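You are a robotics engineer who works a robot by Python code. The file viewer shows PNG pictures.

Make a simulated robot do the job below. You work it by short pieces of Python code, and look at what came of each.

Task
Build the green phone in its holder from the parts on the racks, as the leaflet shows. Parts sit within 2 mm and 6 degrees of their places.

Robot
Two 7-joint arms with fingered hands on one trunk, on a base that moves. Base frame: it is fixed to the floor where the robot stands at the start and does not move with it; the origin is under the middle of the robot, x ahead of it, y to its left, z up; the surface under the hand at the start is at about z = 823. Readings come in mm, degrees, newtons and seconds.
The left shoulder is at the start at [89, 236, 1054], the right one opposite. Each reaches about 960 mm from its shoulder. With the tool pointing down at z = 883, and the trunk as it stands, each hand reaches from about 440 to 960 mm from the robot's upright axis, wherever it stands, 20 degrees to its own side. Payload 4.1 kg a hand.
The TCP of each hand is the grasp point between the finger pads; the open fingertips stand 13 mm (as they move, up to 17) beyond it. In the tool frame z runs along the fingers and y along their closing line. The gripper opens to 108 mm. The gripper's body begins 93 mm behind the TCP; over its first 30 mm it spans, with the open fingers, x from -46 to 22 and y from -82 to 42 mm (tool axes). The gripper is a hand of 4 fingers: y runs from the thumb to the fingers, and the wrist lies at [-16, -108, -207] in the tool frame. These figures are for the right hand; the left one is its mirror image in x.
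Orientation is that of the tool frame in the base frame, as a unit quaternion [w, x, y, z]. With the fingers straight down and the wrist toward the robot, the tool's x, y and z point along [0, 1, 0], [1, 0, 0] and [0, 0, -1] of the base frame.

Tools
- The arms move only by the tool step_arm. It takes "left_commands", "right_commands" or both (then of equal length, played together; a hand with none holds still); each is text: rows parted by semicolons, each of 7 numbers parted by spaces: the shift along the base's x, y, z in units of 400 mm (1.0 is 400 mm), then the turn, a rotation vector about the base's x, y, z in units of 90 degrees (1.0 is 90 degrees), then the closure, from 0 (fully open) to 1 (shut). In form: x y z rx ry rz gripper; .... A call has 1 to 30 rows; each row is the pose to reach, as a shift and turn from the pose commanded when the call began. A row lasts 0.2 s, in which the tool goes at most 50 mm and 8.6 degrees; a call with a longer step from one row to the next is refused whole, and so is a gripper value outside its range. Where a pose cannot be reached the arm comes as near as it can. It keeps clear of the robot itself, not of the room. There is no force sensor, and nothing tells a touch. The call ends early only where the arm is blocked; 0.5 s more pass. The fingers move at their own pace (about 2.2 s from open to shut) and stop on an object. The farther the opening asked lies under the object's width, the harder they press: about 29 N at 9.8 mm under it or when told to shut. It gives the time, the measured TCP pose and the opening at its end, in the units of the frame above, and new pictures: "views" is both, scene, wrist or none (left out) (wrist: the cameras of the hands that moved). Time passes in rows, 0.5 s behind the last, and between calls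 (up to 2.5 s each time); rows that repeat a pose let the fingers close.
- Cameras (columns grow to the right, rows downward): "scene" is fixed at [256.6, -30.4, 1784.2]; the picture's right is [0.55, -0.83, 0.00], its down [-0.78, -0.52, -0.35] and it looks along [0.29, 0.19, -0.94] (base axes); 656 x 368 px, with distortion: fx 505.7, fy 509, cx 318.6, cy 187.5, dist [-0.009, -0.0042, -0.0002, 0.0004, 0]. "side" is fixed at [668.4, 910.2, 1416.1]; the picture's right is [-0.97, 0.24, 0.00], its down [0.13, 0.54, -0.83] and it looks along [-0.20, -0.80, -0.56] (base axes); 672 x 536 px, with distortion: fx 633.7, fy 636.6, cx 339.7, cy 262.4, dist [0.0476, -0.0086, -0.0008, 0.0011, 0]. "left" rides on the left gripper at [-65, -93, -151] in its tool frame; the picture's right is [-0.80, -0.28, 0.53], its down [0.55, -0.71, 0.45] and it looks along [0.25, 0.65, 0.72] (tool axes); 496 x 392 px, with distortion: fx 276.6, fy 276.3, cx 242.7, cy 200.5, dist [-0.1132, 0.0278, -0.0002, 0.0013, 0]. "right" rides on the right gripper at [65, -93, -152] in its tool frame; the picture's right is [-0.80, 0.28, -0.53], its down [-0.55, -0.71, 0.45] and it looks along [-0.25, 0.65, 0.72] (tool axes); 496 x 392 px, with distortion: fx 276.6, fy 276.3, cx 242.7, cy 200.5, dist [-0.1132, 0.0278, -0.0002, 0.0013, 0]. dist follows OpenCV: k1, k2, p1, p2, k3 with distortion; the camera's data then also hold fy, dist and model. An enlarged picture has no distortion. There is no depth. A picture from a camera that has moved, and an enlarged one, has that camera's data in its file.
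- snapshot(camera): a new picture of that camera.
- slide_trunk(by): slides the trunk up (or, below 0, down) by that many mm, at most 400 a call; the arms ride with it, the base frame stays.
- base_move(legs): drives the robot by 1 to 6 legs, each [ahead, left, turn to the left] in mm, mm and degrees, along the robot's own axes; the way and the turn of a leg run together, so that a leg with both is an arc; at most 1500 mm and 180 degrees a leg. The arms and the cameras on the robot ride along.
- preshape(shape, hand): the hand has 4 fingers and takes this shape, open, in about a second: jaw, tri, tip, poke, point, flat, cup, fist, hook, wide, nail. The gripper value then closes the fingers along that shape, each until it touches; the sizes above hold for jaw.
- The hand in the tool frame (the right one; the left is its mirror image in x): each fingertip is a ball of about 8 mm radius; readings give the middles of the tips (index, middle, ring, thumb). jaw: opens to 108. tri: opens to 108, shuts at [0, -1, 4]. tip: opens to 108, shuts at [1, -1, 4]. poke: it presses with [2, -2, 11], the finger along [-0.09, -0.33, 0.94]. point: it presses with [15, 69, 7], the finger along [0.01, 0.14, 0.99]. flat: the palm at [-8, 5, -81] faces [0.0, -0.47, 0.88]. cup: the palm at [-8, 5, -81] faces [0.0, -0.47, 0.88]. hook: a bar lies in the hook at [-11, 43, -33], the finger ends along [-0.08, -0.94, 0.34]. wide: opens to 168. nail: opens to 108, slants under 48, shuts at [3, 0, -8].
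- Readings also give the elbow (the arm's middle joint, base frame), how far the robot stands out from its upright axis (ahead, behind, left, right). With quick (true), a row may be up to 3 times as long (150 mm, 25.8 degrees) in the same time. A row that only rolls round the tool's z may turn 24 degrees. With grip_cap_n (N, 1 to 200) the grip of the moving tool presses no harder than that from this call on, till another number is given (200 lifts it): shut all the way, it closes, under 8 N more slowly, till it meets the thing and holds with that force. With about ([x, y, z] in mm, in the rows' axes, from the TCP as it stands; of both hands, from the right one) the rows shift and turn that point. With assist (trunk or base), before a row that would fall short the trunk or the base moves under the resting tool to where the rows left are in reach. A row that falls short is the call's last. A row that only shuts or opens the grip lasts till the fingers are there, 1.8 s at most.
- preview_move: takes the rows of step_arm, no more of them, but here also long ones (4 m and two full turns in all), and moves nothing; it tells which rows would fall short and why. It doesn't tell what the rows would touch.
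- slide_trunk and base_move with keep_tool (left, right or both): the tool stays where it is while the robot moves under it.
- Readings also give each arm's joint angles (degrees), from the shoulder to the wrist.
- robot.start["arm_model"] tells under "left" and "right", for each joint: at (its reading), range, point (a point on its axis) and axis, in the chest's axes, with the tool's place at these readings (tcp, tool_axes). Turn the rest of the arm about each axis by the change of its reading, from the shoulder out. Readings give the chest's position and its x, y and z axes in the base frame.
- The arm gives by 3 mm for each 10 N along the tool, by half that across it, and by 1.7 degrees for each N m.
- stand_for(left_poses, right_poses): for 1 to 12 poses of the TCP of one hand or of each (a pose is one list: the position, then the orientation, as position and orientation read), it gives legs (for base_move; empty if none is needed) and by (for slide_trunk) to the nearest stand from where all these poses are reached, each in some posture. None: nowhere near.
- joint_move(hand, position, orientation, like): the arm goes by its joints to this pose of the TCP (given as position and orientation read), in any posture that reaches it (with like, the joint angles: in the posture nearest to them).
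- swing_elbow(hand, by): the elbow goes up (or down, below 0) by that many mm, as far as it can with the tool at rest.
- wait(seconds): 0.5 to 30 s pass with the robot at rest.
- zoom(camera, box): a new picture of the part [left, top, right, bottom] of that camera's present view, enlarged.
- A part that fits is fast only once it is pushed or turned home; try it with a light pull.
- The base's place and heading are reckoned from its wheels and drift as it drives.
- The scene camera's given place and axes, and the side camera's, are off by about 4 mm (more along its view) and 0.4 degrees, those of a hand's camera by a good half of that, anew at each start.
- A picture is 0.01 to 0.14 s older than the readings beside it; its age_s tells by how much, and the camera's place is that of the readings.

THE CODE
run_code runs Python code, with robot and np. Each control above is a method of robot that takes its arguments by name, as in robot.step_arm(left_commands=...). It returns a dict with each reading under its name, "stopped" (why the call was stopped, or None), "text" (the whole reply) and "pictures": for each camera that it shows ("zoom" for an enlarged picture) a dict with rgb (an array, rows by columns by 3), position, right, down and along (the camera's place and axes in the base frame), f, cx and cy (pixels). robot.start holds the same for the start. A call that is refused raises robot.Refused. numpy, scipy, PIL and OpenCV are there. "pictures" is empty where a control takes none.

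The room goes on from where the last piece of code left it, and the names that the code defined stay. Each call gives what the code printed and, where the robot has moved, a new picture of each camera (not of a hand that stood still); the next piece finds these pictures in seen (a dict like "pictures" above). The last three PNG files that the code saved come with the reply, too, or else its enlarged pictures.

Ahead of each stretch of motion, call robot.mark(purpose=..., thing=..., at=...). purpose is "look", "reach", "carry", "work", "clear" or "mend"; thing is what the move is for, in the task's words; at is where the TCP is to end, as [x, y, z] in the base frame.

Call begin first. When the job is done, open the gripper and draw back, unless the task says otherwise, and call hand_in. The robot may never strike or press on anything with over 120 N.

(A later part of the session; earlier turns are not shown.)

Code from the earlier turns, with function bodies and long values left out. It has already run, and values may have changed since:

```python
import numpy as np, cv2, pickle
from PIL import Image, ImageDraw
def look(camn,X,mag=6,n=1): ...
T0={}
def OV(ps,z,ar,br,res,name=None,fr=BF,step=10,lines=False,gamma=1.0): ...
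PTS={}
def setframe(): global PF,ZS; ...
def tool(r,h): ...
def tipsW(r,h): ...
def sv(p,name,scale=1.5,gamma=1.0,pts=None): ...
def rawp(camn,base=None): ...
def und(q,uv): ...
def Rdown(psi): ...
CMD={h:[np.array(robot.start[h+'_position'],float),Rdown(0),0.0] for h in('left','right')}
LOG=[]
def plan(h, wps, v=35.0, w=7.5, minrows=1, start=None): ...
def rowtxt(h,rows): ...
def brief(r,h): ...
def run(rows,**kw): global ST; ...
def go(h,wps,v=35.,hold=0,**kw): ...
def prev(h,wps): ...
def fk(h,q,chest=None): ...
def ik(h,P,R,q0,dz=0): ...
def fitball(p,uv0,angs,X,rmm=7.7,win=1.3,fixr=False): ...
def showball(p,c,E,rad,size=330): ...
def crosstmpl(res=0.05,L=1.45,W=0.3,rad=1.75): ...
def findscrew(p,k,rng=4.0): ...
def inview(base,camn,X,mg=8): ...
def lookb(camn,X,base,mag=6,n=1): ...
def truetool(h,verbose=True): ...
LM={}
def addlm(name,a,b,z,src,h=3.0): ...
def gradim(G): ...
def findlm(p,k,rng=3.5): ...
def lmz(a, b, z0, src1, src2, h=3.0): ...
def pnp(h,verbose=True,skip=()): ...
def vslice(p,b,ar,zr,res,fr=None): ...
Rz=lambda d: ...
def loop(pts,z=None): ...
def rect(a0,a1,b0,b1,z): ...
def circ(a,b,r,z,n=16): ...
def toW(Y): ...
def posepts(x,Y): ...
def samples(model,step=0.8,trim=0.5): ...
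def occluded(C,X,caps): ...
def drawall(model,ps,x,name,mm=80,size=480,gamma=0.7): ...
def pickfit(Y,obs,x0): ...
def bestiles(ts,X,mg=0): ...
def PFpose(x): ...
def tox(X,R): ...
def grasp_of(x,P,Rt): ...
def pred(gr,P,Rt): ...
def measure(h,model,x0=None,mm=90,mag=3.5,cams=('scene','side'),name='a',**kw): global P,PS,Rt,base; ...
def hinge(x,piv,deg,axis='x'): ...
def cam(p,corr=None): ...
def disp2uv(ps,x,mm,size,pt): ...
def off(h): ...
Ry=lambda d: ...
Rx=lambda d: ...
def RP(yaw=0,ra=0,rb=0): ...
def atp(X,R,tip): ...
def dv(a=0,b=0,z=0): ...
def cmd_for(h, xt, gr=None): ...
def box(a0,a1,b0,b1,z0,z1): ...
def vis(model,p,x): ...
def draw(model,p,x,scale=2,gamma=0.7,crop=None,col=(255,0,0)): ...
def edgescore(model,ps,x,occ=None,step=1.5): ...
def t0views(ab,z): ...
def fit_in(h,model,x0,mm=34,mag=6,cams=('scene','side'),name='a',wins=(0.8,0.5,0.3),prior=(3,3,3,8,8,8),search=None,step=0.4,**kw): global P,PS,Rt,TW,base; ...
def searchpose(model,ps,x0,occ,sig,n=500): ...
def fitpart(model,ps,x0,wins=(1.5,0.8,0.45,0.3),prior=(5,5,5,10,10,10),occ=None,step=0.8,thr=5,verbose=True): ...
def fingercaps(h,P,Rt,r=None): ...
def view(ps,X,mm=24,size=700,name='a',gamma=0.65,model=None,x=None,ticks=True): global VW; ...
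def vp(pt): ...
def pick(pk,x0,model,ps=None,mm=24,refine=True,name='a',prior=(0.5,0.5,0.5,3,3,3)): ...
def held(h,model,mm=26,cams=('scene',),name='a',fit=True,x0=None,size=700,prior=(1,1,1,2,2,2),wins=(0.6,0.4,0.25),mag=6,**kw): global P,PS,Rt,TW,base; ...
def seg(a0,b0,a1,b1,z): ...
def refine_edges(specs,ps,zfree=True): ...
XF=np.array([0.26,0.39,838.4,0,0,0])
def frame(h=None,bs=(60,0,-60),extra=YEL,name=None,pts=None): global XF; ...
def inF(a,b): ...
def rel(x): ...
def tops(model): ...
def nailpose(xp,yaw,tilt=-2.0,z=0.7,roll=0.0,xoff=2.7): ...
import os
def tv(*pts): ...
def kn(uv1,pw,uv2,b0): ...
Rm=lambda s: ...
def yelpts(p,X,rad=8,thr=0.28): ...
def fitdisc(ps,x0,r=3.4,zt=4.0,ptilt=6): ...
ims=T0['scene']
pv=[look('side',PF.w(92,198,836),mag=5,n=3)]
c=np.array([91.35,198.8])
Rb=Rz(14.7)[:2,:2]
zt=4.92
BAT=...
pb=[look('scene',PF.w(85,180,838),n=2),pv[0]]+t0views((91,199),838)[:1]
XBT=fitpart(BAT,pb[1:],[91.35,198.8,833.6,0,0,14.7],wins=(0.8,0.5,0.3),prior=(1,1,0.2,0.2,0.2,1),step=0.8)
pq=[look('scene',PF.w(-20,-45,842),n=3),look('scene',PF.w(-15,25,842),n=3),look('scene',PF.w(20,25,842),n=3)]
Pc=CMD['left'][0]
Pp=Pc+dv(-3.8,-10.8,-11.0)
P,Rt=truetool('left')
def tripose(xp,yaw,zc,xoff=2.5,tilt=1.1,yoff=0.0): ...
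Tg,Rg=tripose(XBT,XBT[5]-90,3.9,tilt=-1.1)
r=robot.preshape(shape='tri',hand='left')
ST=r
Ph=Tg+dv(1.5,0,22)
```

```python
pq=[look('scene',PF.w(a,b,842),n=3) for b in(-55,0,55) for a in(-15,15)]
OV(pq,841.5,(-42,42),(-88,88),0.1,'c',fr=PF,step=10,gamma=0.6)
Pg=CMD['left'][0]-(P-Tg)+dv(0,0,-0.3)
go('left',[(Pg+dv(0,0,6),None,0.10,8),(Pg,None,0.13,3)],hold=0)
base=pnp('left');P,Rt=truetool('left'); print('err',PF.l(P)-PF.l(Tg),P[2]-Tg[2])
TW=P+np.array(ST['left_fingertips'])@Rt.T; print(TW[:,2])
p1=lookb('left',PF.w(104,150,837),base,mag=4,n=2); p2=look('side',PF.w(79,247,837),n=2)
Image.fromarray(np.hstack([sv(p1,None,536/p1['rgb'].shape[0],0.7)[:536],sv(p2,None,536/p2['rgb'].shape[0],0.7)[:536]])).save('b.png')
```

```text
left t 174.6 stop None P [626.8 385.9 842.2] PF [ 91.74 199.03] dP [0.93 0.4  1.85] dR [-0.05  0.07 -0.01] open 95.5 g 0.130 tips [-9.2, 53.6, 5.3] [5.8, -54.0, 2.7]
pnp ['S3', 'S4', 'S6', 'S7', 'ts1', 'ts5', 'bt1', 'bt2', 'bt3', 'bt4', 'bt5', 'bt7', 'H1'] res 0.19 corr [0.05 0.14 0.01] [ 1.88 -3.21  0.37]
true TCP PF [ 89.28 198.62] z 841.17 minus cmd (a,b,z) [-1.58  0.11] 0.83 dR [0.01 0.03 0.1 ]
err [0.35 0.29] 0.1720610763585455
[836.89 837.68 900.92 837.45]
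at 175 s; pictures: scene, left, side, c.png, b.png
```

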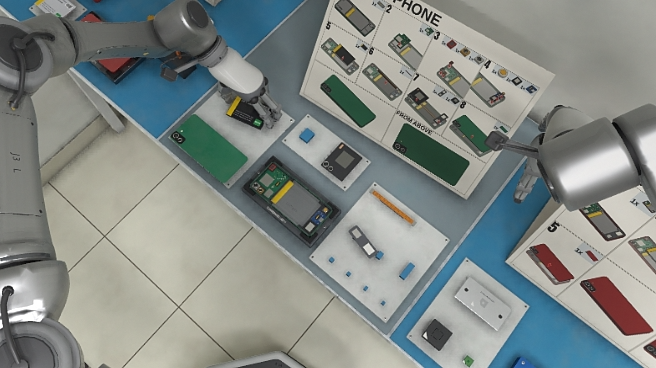

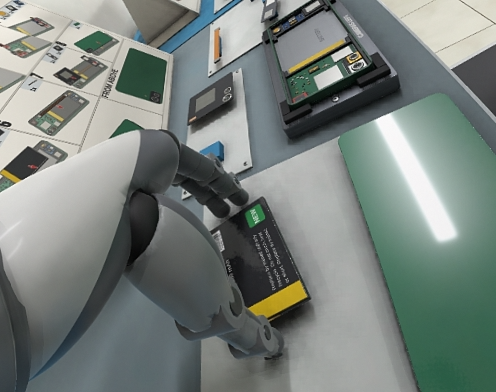

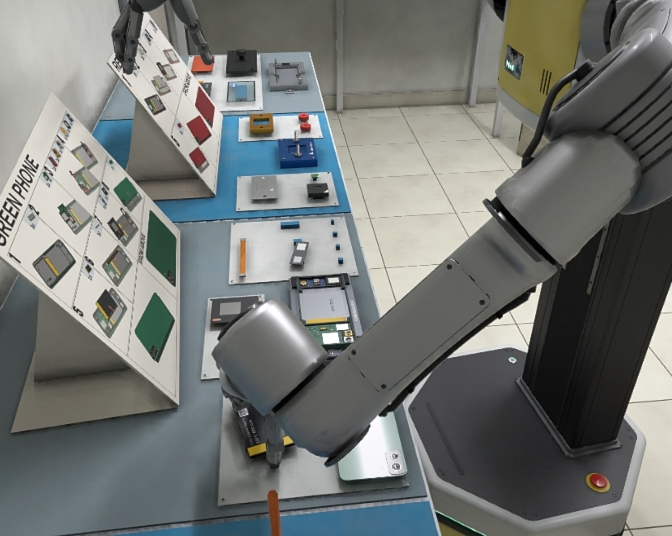

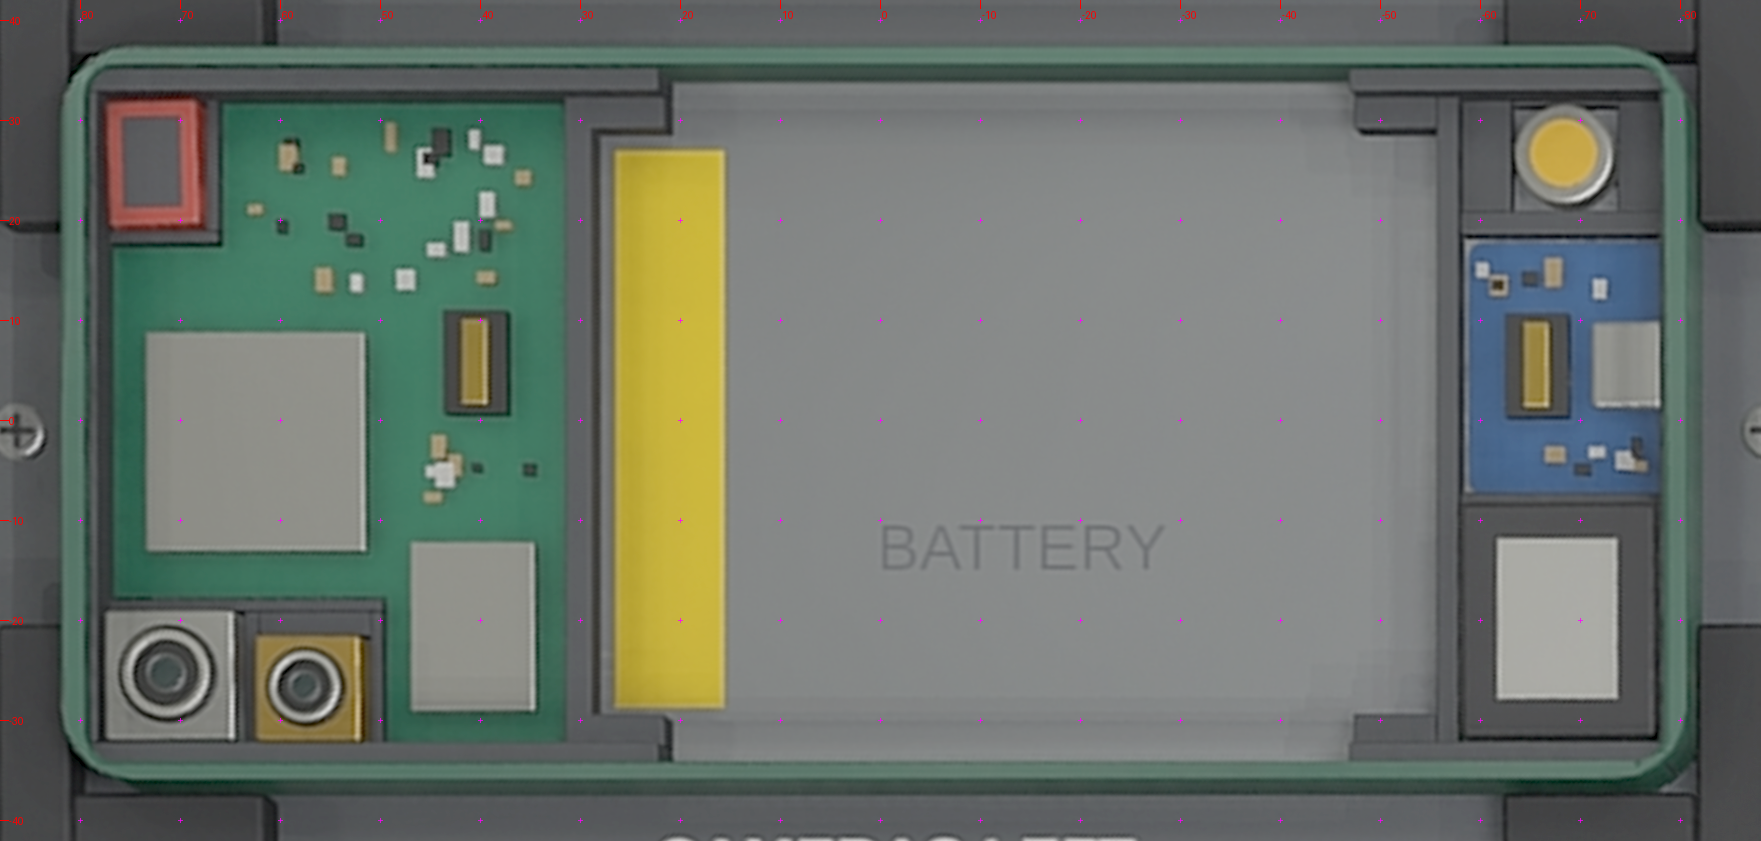

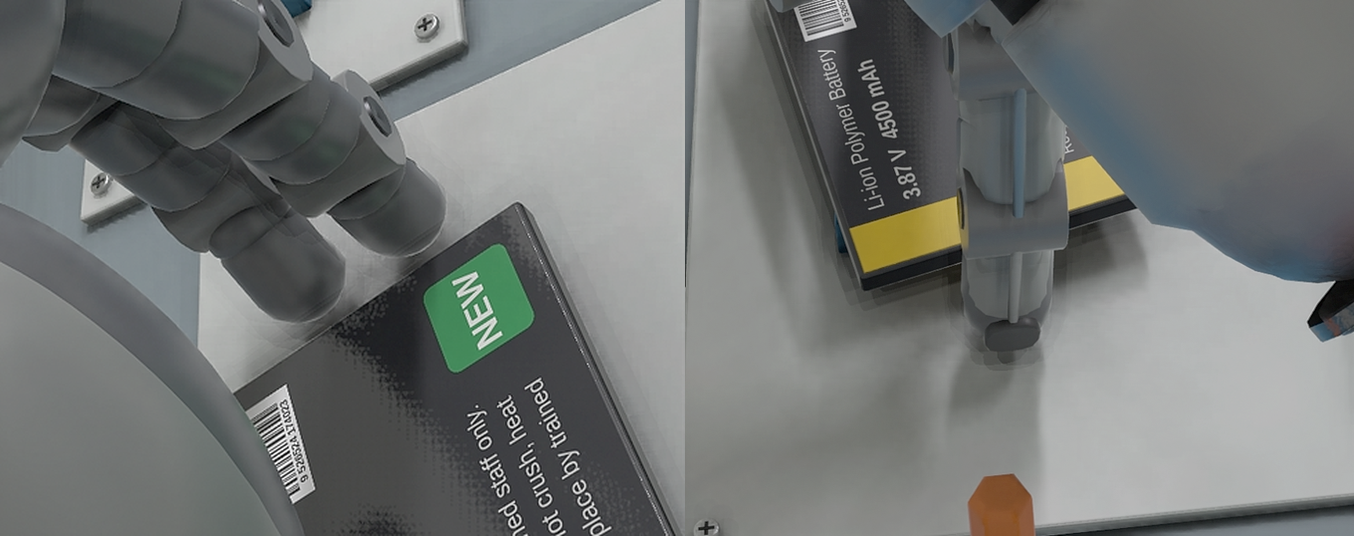

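```python
for k in list(PTS):
    if k.startswith('bt'): LM.pop(k,None); PTS.pop(k,None)
go('left',[(CMD['left'][0]+dv(-0.2,-0.2,-0.4),None,0.16),(None,None,1.0)],hold=1,grip_cap_n=8)
x=measure('left',BAT,x0=XBT,mm=130,mag=2.5); GR=grasp_of(x,P,Rt); print(GR[0])
P0=CMD['left'][0]
robot.mark(purpose='carry',thing='battery',at=[float(v) for v in PF.w(-2.5,-13.1,853)])
go('left',[(P0+dv(0,0,12),None,None,6)],hold=0)
x=measure('left',BAT,mm=130,mag=2.5); print(grasp_of(x,P,Rt)[0])
```

```text
left t 176.3 stop None P [625.5 384.3 841.7] PF [ 90.65 197.27] dP [-0.15 -1.03  1.75] dR [-0.05  0.07 -0.01] open 83.3 g 1.000 tips [-8.7, 48.7, 5.3] [4.7, -47.3, 2.8]
pnp ['S3', 'S4', 'S6', 'S7', 'ts1', 'ts2', 'ts3', 'ts4', 'ts5', 'tx1', 'tx2', 'tx3', 'ls4', 'H1'] res 0.13 corr [ 0.04  0.07 -0.07] [ 1.61 -2.24 -0.94]
true TCP PF [ 88.61 198.29] z 840.10 minus cmd (a,b,z) [-2.06 -0.02] 0.15 dR [0.05 0.07 0.06]
pred [ 91.37 198.9  833.6    0.     0.    14.73]
pose [ 91.52 197.57 833.77   0.01  -0.    14.59] n [424, 417, 387] inl 0.68
[2.64 1.32 6.35]
left t 177.4 stop None P [624.9 385.7 853. ] PF [ 89.88 198.59] dP [-0.75  0.37  1.05] dR [-0.05  0.07 -0.01] open 82.2 g 1.000 tips [-8.7, 48.7, 5.3] [4.7, -47.3, 2.8]
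pnp ['S4', 'S6', 'S7', 'ts1', 'ts2', 'ts3', 'ts4', 'ts5', 'tx1', 'tx2', 'tx3', 'ls1', 'ls4', 'ls5', 'ls6', 'H1'] res 0.11 corr [ 0.17  0.11 -0.02] [ 1.35 -1.67  0.22]
true TCP PF [ 88.75 198.38] z 851.86 minus cmd (a,b,z) [-1.91  0.07] -0.09 dR [0.05 0.07 0.06]
pred [ 91.67 197.66 845.53   0.01  -0.    14.59]
pose [ 91.68 197.84 845.32  -0.24  -0.64  14.57] n [426, 420, 400] inl 0.65
[2.71 1.15 6.56]
at 177 s; pictures: scene, left, side, a.png
```

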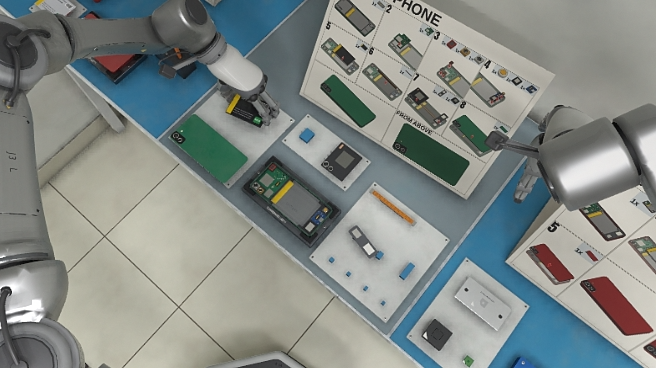

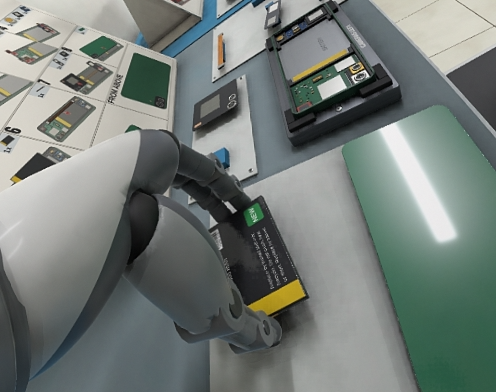

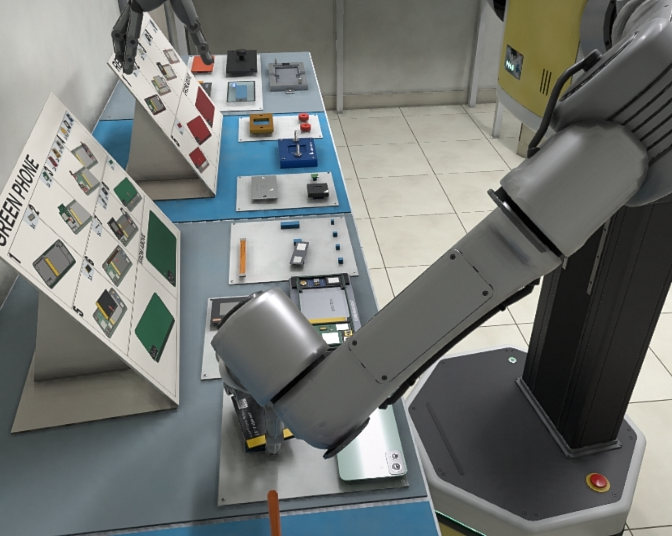

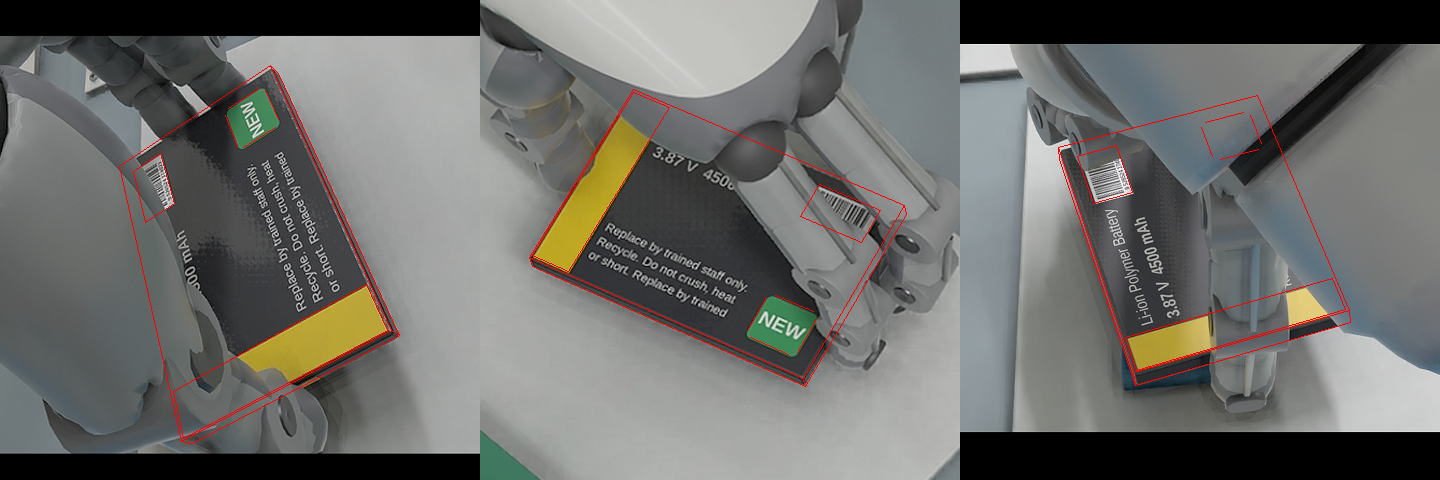

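```python
GR=grasp_of(x,P,Rt)
x_=frame(None); ab=inF(0,-13.15)
Pn,Rn=cmd_for('left',[ab[0],ab[1],853.0,-2.3,0,XF[5]])
P0=CMD['left'][0]; print(PF.l(Pn),Pn[2])
go('left',[(P0+0.06*(Pn-P0)*[1,1,0]+dv(0,0,18),None,None,14),(P0+0.2*(Pn-P0)*[1,1,0]+dv(0,0,26),None,None,33),(Pn+dv(8,20,16),Rn,None,36),(Pn+dv(0,0,7),None,None,14),(Pn,None,None,3.5)],hold=0)
x=measure('left',BAT,mm=130,mag=2.5); print(grasp_of(x,P,Rt)[0])
frame('left',extra=[],pts=[(-33,40),(-33,0),(-33,-50)]); print(rel(x))
TW=P+np.array(ST['left_fingertips'])@Rt.T; print([(PF.l(t),round(t[2],1)) for t in TW])
```

```text
pose [ -0.11  -0.64 838.4   -0.01  -0.     0.04] n [677, 896, 635] inl 0.82
[ -0.82 -12.37] 859.6065237724516
left t 181.2 stop None P [508.5 187.2 860.7] PF [ -0.46 -13.05] dP [ 0.27 -0.73  1.09] dR [ 0.03  0.19 -0.03] open 82.5 g 1.000 tips [-8.7, 48.7, 5.3] [4.7, -47.3, 2.8]
pnp ['S10', 'S5', 'S9', 'ts1', 'ts2', 'ts3', 'ts4', 'ts5', 'tx1', 'tx2', 'tx3', 'ls3', 'po2', 'pc1', 'pc2', 'po5'] res 0.25 corr [ 0.06  0.05 -0.01] [ 0.52 -1.52  1.14]
true TCP PF [ -2.39 -12.1 ] z 860.32 minus cmd (a,b,z) [-1.57  0.26] 0.72 dR [-0.05  0.17  0.07]
pred [  0.23 -13.61 853.8   -2.43   0.1    0.05]
pose [  0.25 -13.45 854.02  -1.9   -0.39   0.3 ] n [430, 274, 368] inl 0.62
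[2.72 1.   6.33]
pose [ -0.06  -0.43 838.4   -0.01  -0.     0.15] n [239, 492, 437, 136, 192, 184] inl 0.73
[  0.28 -13.01  15.62  -1.9   -0.39   0.15]
[(array([-10.92, -61.06]), np.float64(857.9)), (array([  7.39, -60.  ]), np.float64(859.1)), (array([25.58, -2.75]), np.float64(931.3)), (array([ 2.03, 34.98]), np.float64(854.8))]
at 181 s; pictures: scene, left, side, a.png
```

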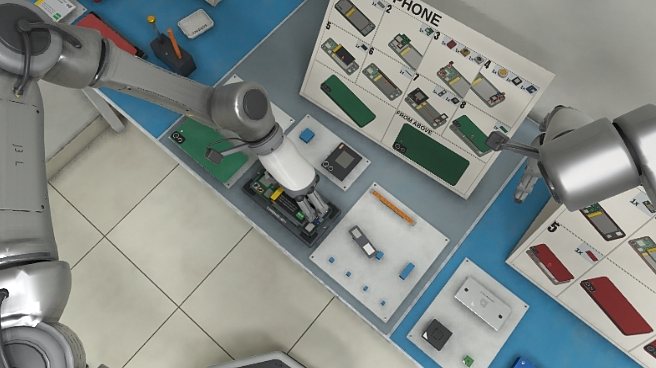

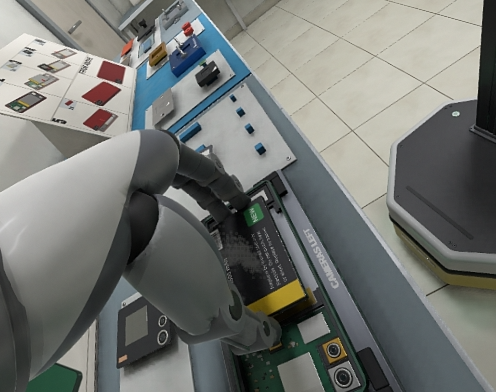

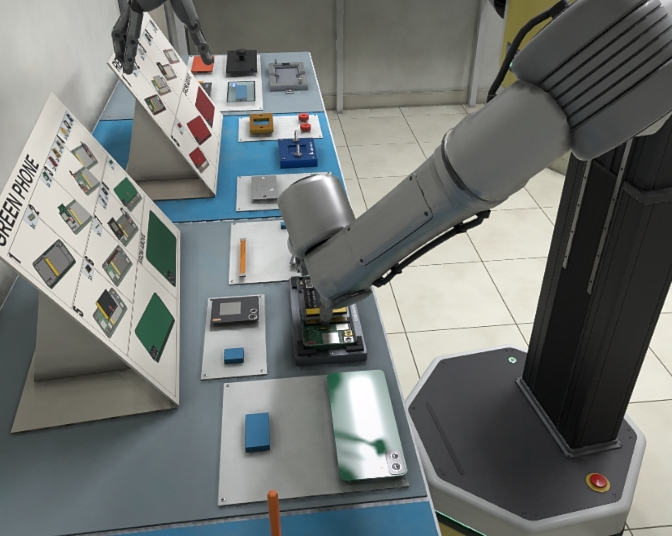

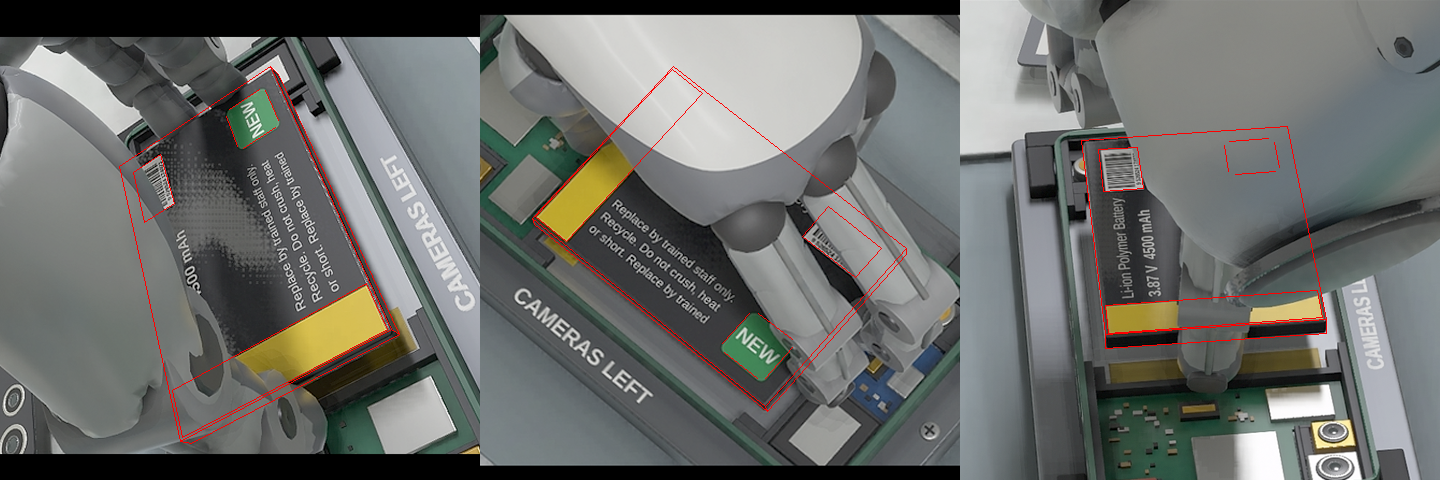

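```python
GR=grasp_of(x,P,Rt)
Pc=CMD['left'][0]; Rc=Rz(-0.12)@CMD['left'][1]
go('left',[(Pc+dv(-0.25,-0.15,-3.4),Rc,None,1.7)],hold=1,grip_cap_n=3.5)
x=measure('left',BAT,mm=130,mag=2.5); print(grasp_of(x,P,Rt)[0])
frame('left',extra=[],pts=[(-33,40),(-33,0),(-33,-50)]); print(rel(x))
TW=P+np.array(ST['left_fingertips'])@Rt.T; print([(PF.l(t),round(t[2],1)) for t in TW])
ps2=[lookb('left',PF.w(-25,25,850),base,mag=5,n=2),look('scene',PF.w(-25,25,850),n=2),look('side',PF.w(0,30,848),n=2)]
view(ps2,PF.w(-18,24,850),mm=50,size=600,name='b',model=BAT,x=x)
```

```text
left t 182.5 stop None P [509.1 187.2 856. ] PF [  0.14 -12.97] dP [ 1.13 -0.61 -0.21] dR [0.03 0.19 0.09] open 81.2 g 1.000 tips [-10.3, 48.5, 4.3] [5.9, -48.4, 3.0]
pnp ['S10', 'S5', 'S9', 'ts1', 'ts2', 'ts3', 'ts4', 'ts5', 'tx1', 'tx2', 'tx3', 'ls3', 'po2', 'pc1', 'pc2', 'po5'] res 0.24 corr [ 0.07  0.02 -0.04] [ 0.05 -2.47  1.53]
true TCP PF [ -2.23 -12.92] z 856.16 minus cmd (a,b,z) [-1.17 -0.4 ] -0.04 dR [-0.05  0.19  0.17]
pred [  0.4  -14.26 849.86  -1.9   -0.38   0.28]
pose [  0.4  -14.04 849.75  -1.91   1.57  -0.05] n [438, 349, 347] inl 0.76
[2.72 0.77 6.43]
pose [ -0.07  -0.45 838.4   -0.01  -0.     0.14] n [246, 497, 439, 135, 188, 194] inl 0.74
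[  0.44 -13.59  11.35  -1.91   1.57  -0.19]
[(array([-12.36, -61.62]), np.float64(854.8)), (array([  6.73, -60.95]), np.float64(854.4)), (array([25.6, -3.4]), np.float64(923.0)), (array([ 3.39, 35.26]), np.float64(850.4))]
at 183 s; pictures: scene, left, side, a.png, b.png
```

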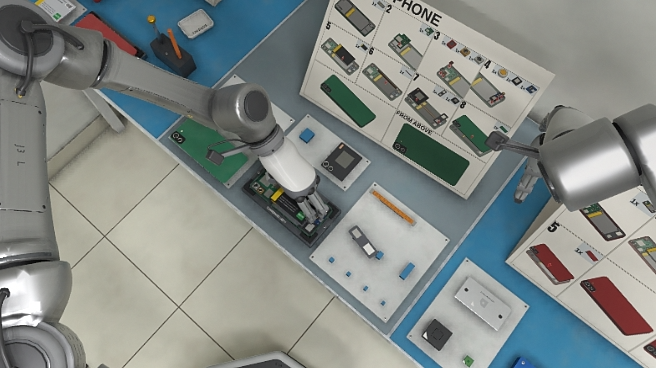

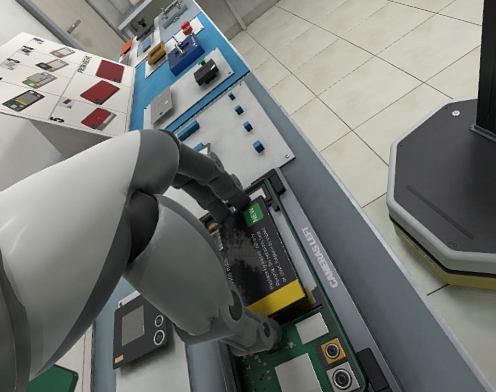

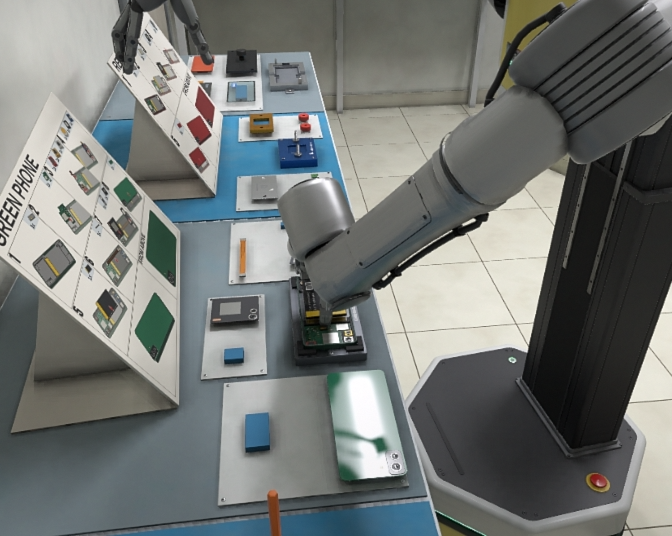

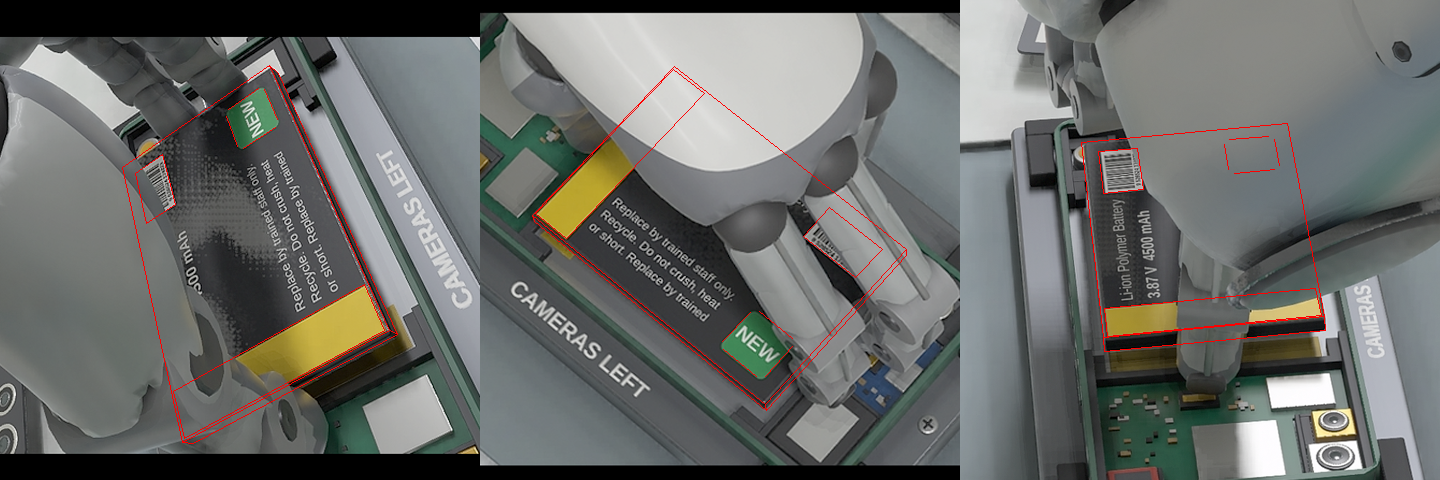

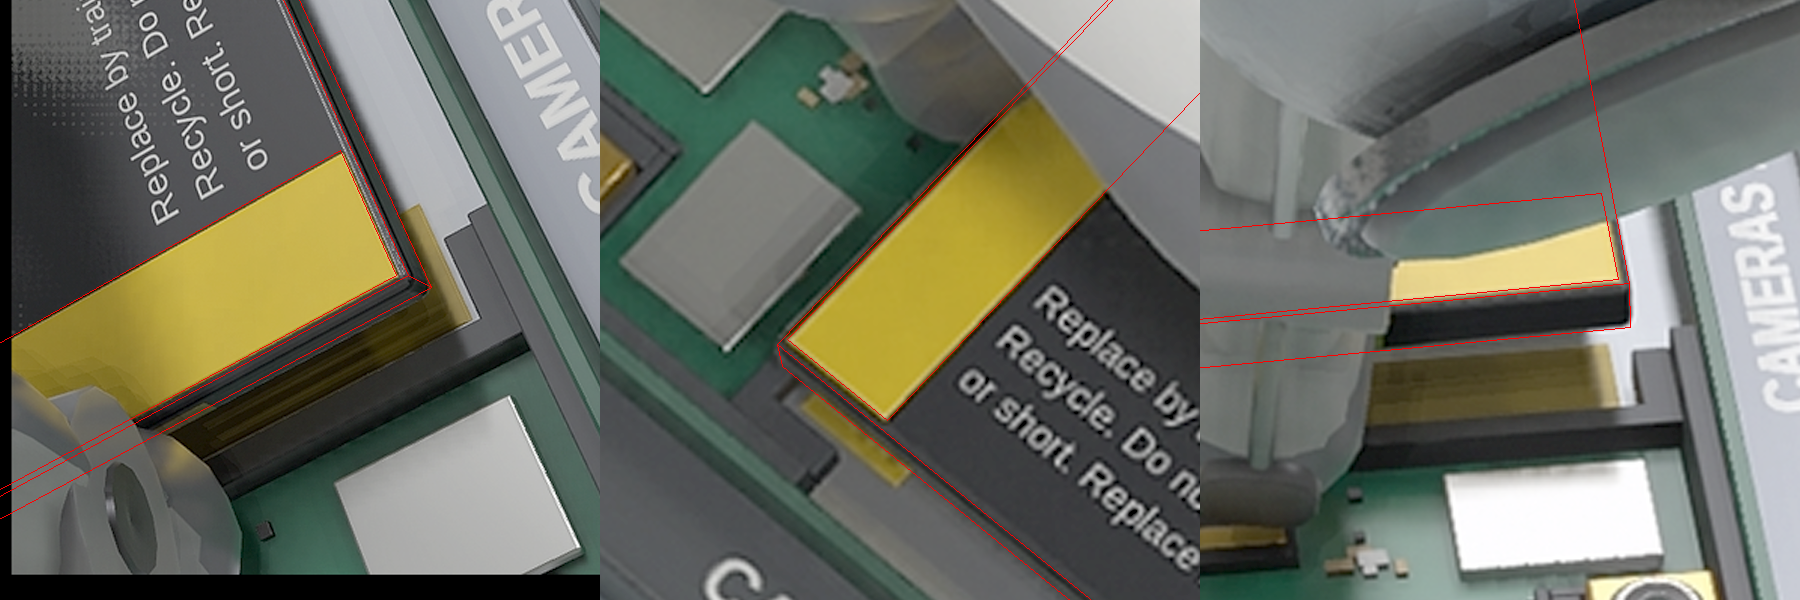

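```python
GR=grasp_of(x,P,Rt)
Pc=CMD['left'][0]
go('left',[(Pc+dv(-0.5,0.45,-0.4),None,None,1.7)],hold=1)
x=measure('left',BAT,mm=130,mag=2.5); print(grasp_of(x,P,Rt)[0])
frame('left',extra=[],pts=[(-33,40),(-33,0),(-33,-50)]); print(rel(x))
```

```text
left t 183.1 stop None P [507.7 188.1 856.8] PF [ -1.37 -12.26] dP [ 0.17 -0.22  0.99] dR [0.03 0.19 0.09] open 81.1 g 1.000 tips [-10.3, 48.5, 4.3] [5.9, -48.4, 3.0]
pnp ['S10', 'S5', 'S9', 'ts1', 'ts2', 'ts3', 'ts4', 'ts5', 'tx1', 'tx2', 'tx3', 'ls3', 'po2', 'po5'] res 0.12 corr [ 0.15  0.08 -0.06] [-1.04 -0.54  0.61]
true TCP PF [ -2.69 -12.31] z 856.05 minus cmd (a,b,z) [-1.12 -0.25] 0.25 dR [-0.05  0.16  0.19]
pred [ -0.05 -13.43 849.64  -1.91   1.54  -0.03]
pose [ -0.14 -13.35 849.77  -2.04   1.73  -0.05] n [435, 343, 365] inl 0.73
[2.63 0.69 6.29]
pose [ -0.07  -0.44 838.4   -0.01  -0.     0.11] n [245, 502, 450, 135, 190, 194] inl 0.73
[ -0.09 -12.91  11.37  -2.04   1.73  -0.15]
at 183 s; pictures: scene, side, a.png
```

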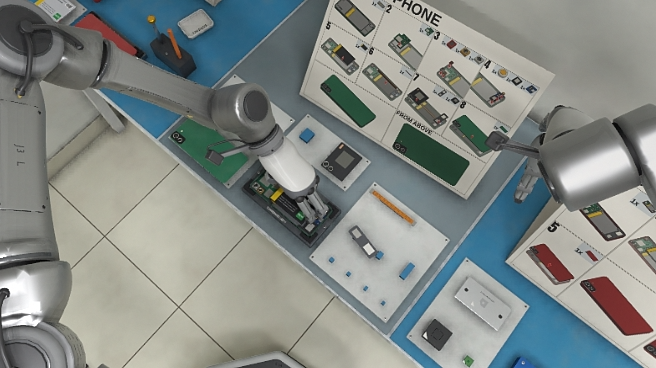

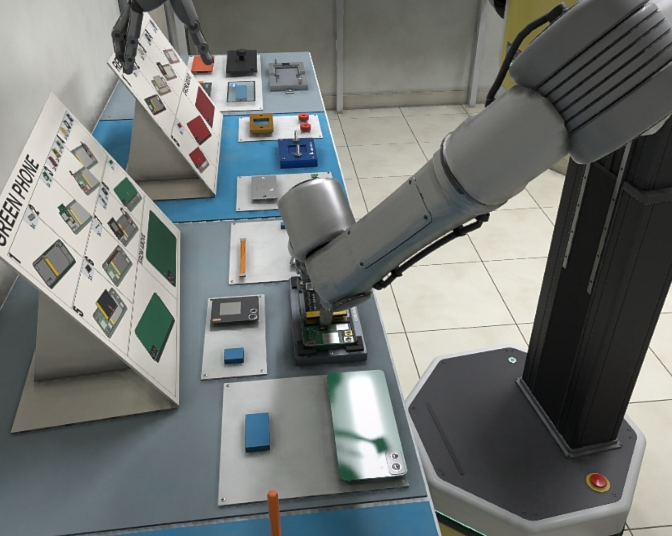

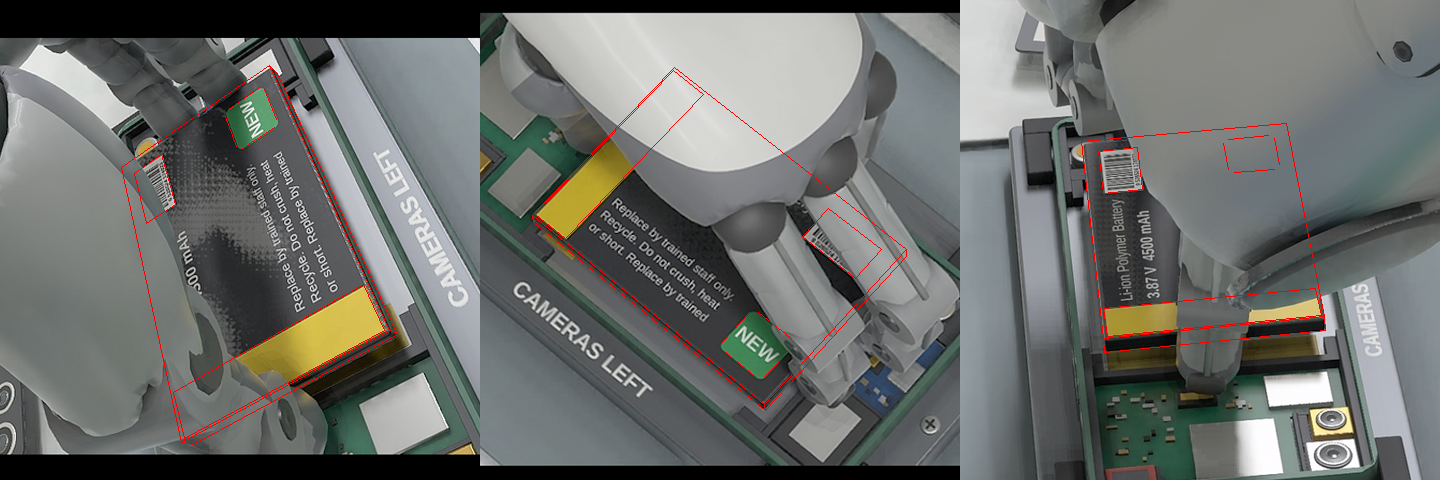

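```python
Pc=CMD['left'][0]
robot.mark(purpose='clear',thing='battery',at=[float(v) for v in Pc+dv(0,0,8)])
go('left',[(Pc,None,0.15),(None,None,None),(Pc+dv(0,0,8),None,None,4)],hold=0)
ab=inF(0,-13.15)
x=measure('left',BAT,x0=[ab[0],ab[1],838.4,0,0,0],mm=130,mag=2.5)
frame('left',extra=[],pts=[(-33,40),(-33,0),(-33,-50)]); print(rel(x))
for c in((28.9,41.8),(28.9,-41.8),(-28.9,41.8),(-28.9,-41.8)):
    Y=posepts(x,np.array([*c,0.])); print(c,(Rz(-XF[5])@np.r_[PF.l(Y)-XF[:2],0])[:2],'%.2f'%(Y[2]-838.4))
```

```text
left t 185.1 stop None P [509.  188.5 865.4] PF [ -0.13 -11.7 ] dP [1.47 0.18 1.59] dR [0.03 0.19 0.09] open 91.9 g 0.150 tips [-10.0, 52.9, 4.4] [6.7, -53.4, 3.2]
pnp ['S10', 'S5', 'S9', 'ts1', 'ts2', 'ts3', 'ts4', 'ts5', 'tx1', 'tx2', 'tx3', 'ls3', 'po2', 'pc2', 'po5'] res 0.22 corr [0.14 0.07 0.03] [ 0.95 -3.17  1.83]
true TCP PF [ -3.02 -11.15] z 863.61 minus cmd (a,b,z) [-1.45  0.91] -0.20 dR [-0.06  0.11  0.19]
pred [ -0.05 -13.59 838.4    0.     0.     0.  ]
pose [  0.05 -13.95 838.29   0.11   0.38  -0.09] n [577, 375, 433] inl 0.71
pose [  0.12  -0.4  838.4   -0.    -0.     0.11] n [235, 491, 432, 139, 195, 189] inl 0.73
[ -0.09 -13.55  -0.11   0.11   0.38  -0.2 ]
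(28.9, 41.8) [28.95 28.15] -0.22
(28.9, -41.8) [ 28.66 -55.45] -0.38
(-28.9, 41.8) [-28.84  28.35] 0.16
(-28.9, -41.8) [-29.14 -55.25] 0.00
at 185 s; pictures: scene, left, side, a.png
```

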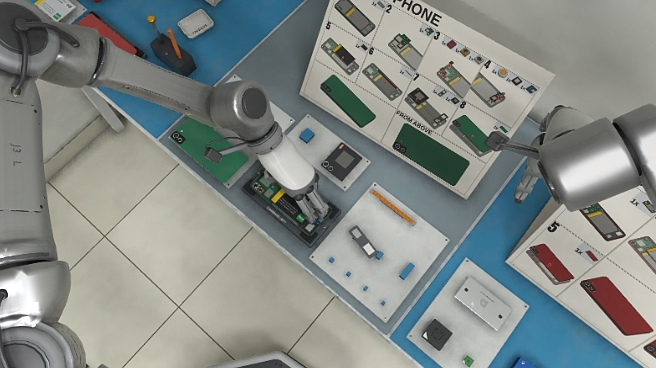

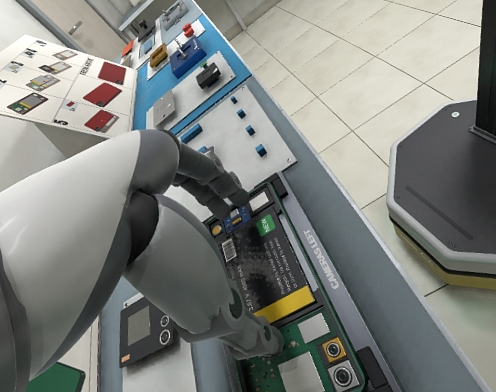

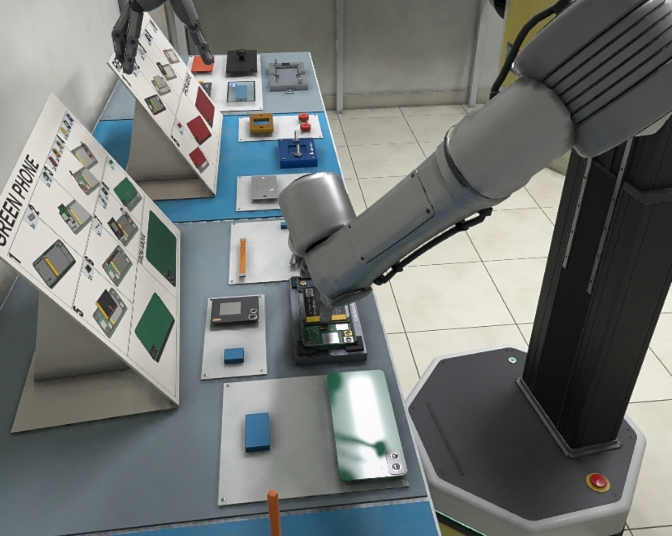

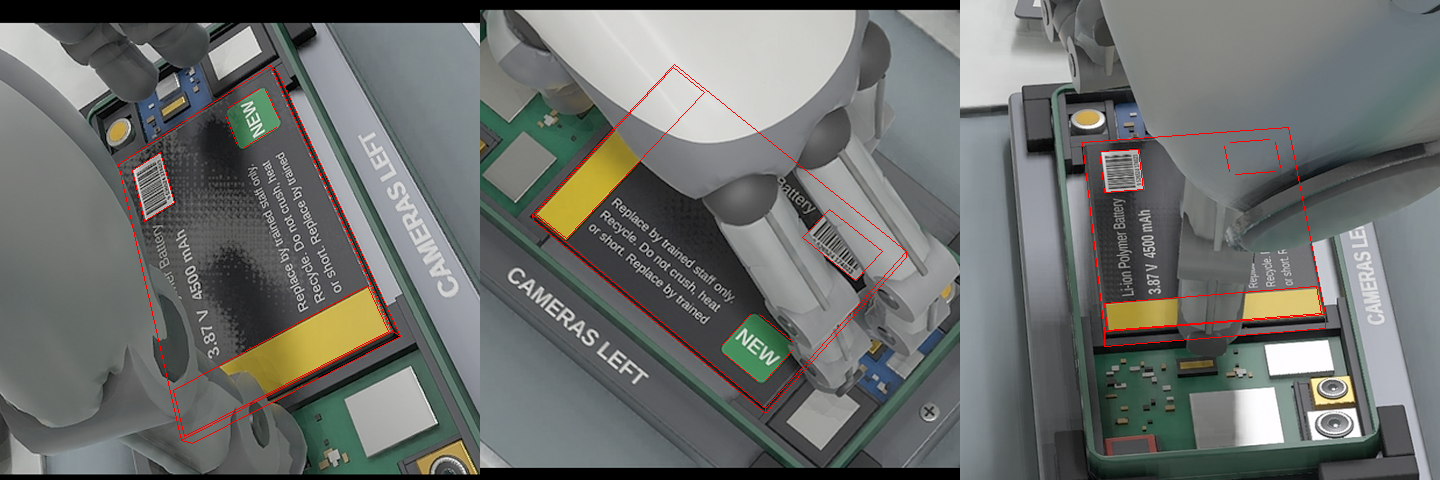

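```python
pf=[look('scene',PF.w(120,b,834),n=4) for b in(-125,-165,-205)]
OV(pf,834.4,(105,135),(-230,-100),0.07,'a',fr=PF,step=5,gamma=0.8)
ps_=[look('side',PF.w(120,-115,834),n=4),look('side',PF.w(120,-205,834),n=4)]
im=[]
for p,b in zip(ps_,(-115,-213)):
    view([p],PF.w(120,b,833),mm=40,size=600,name='t',gamma=0.7); im.append(np.array(Image.open('t.png')))
os.remove('t.png')
Image.fromarray(np.hstack(im)).save('b.png')
z6=robot.zoom(camera='scene',box=[345,45,415,105])['pictures']['zoom']; sv(z6,'c',scale=2)
```

```text
at 185 s; pictures: a.png, b.png, c.png
```

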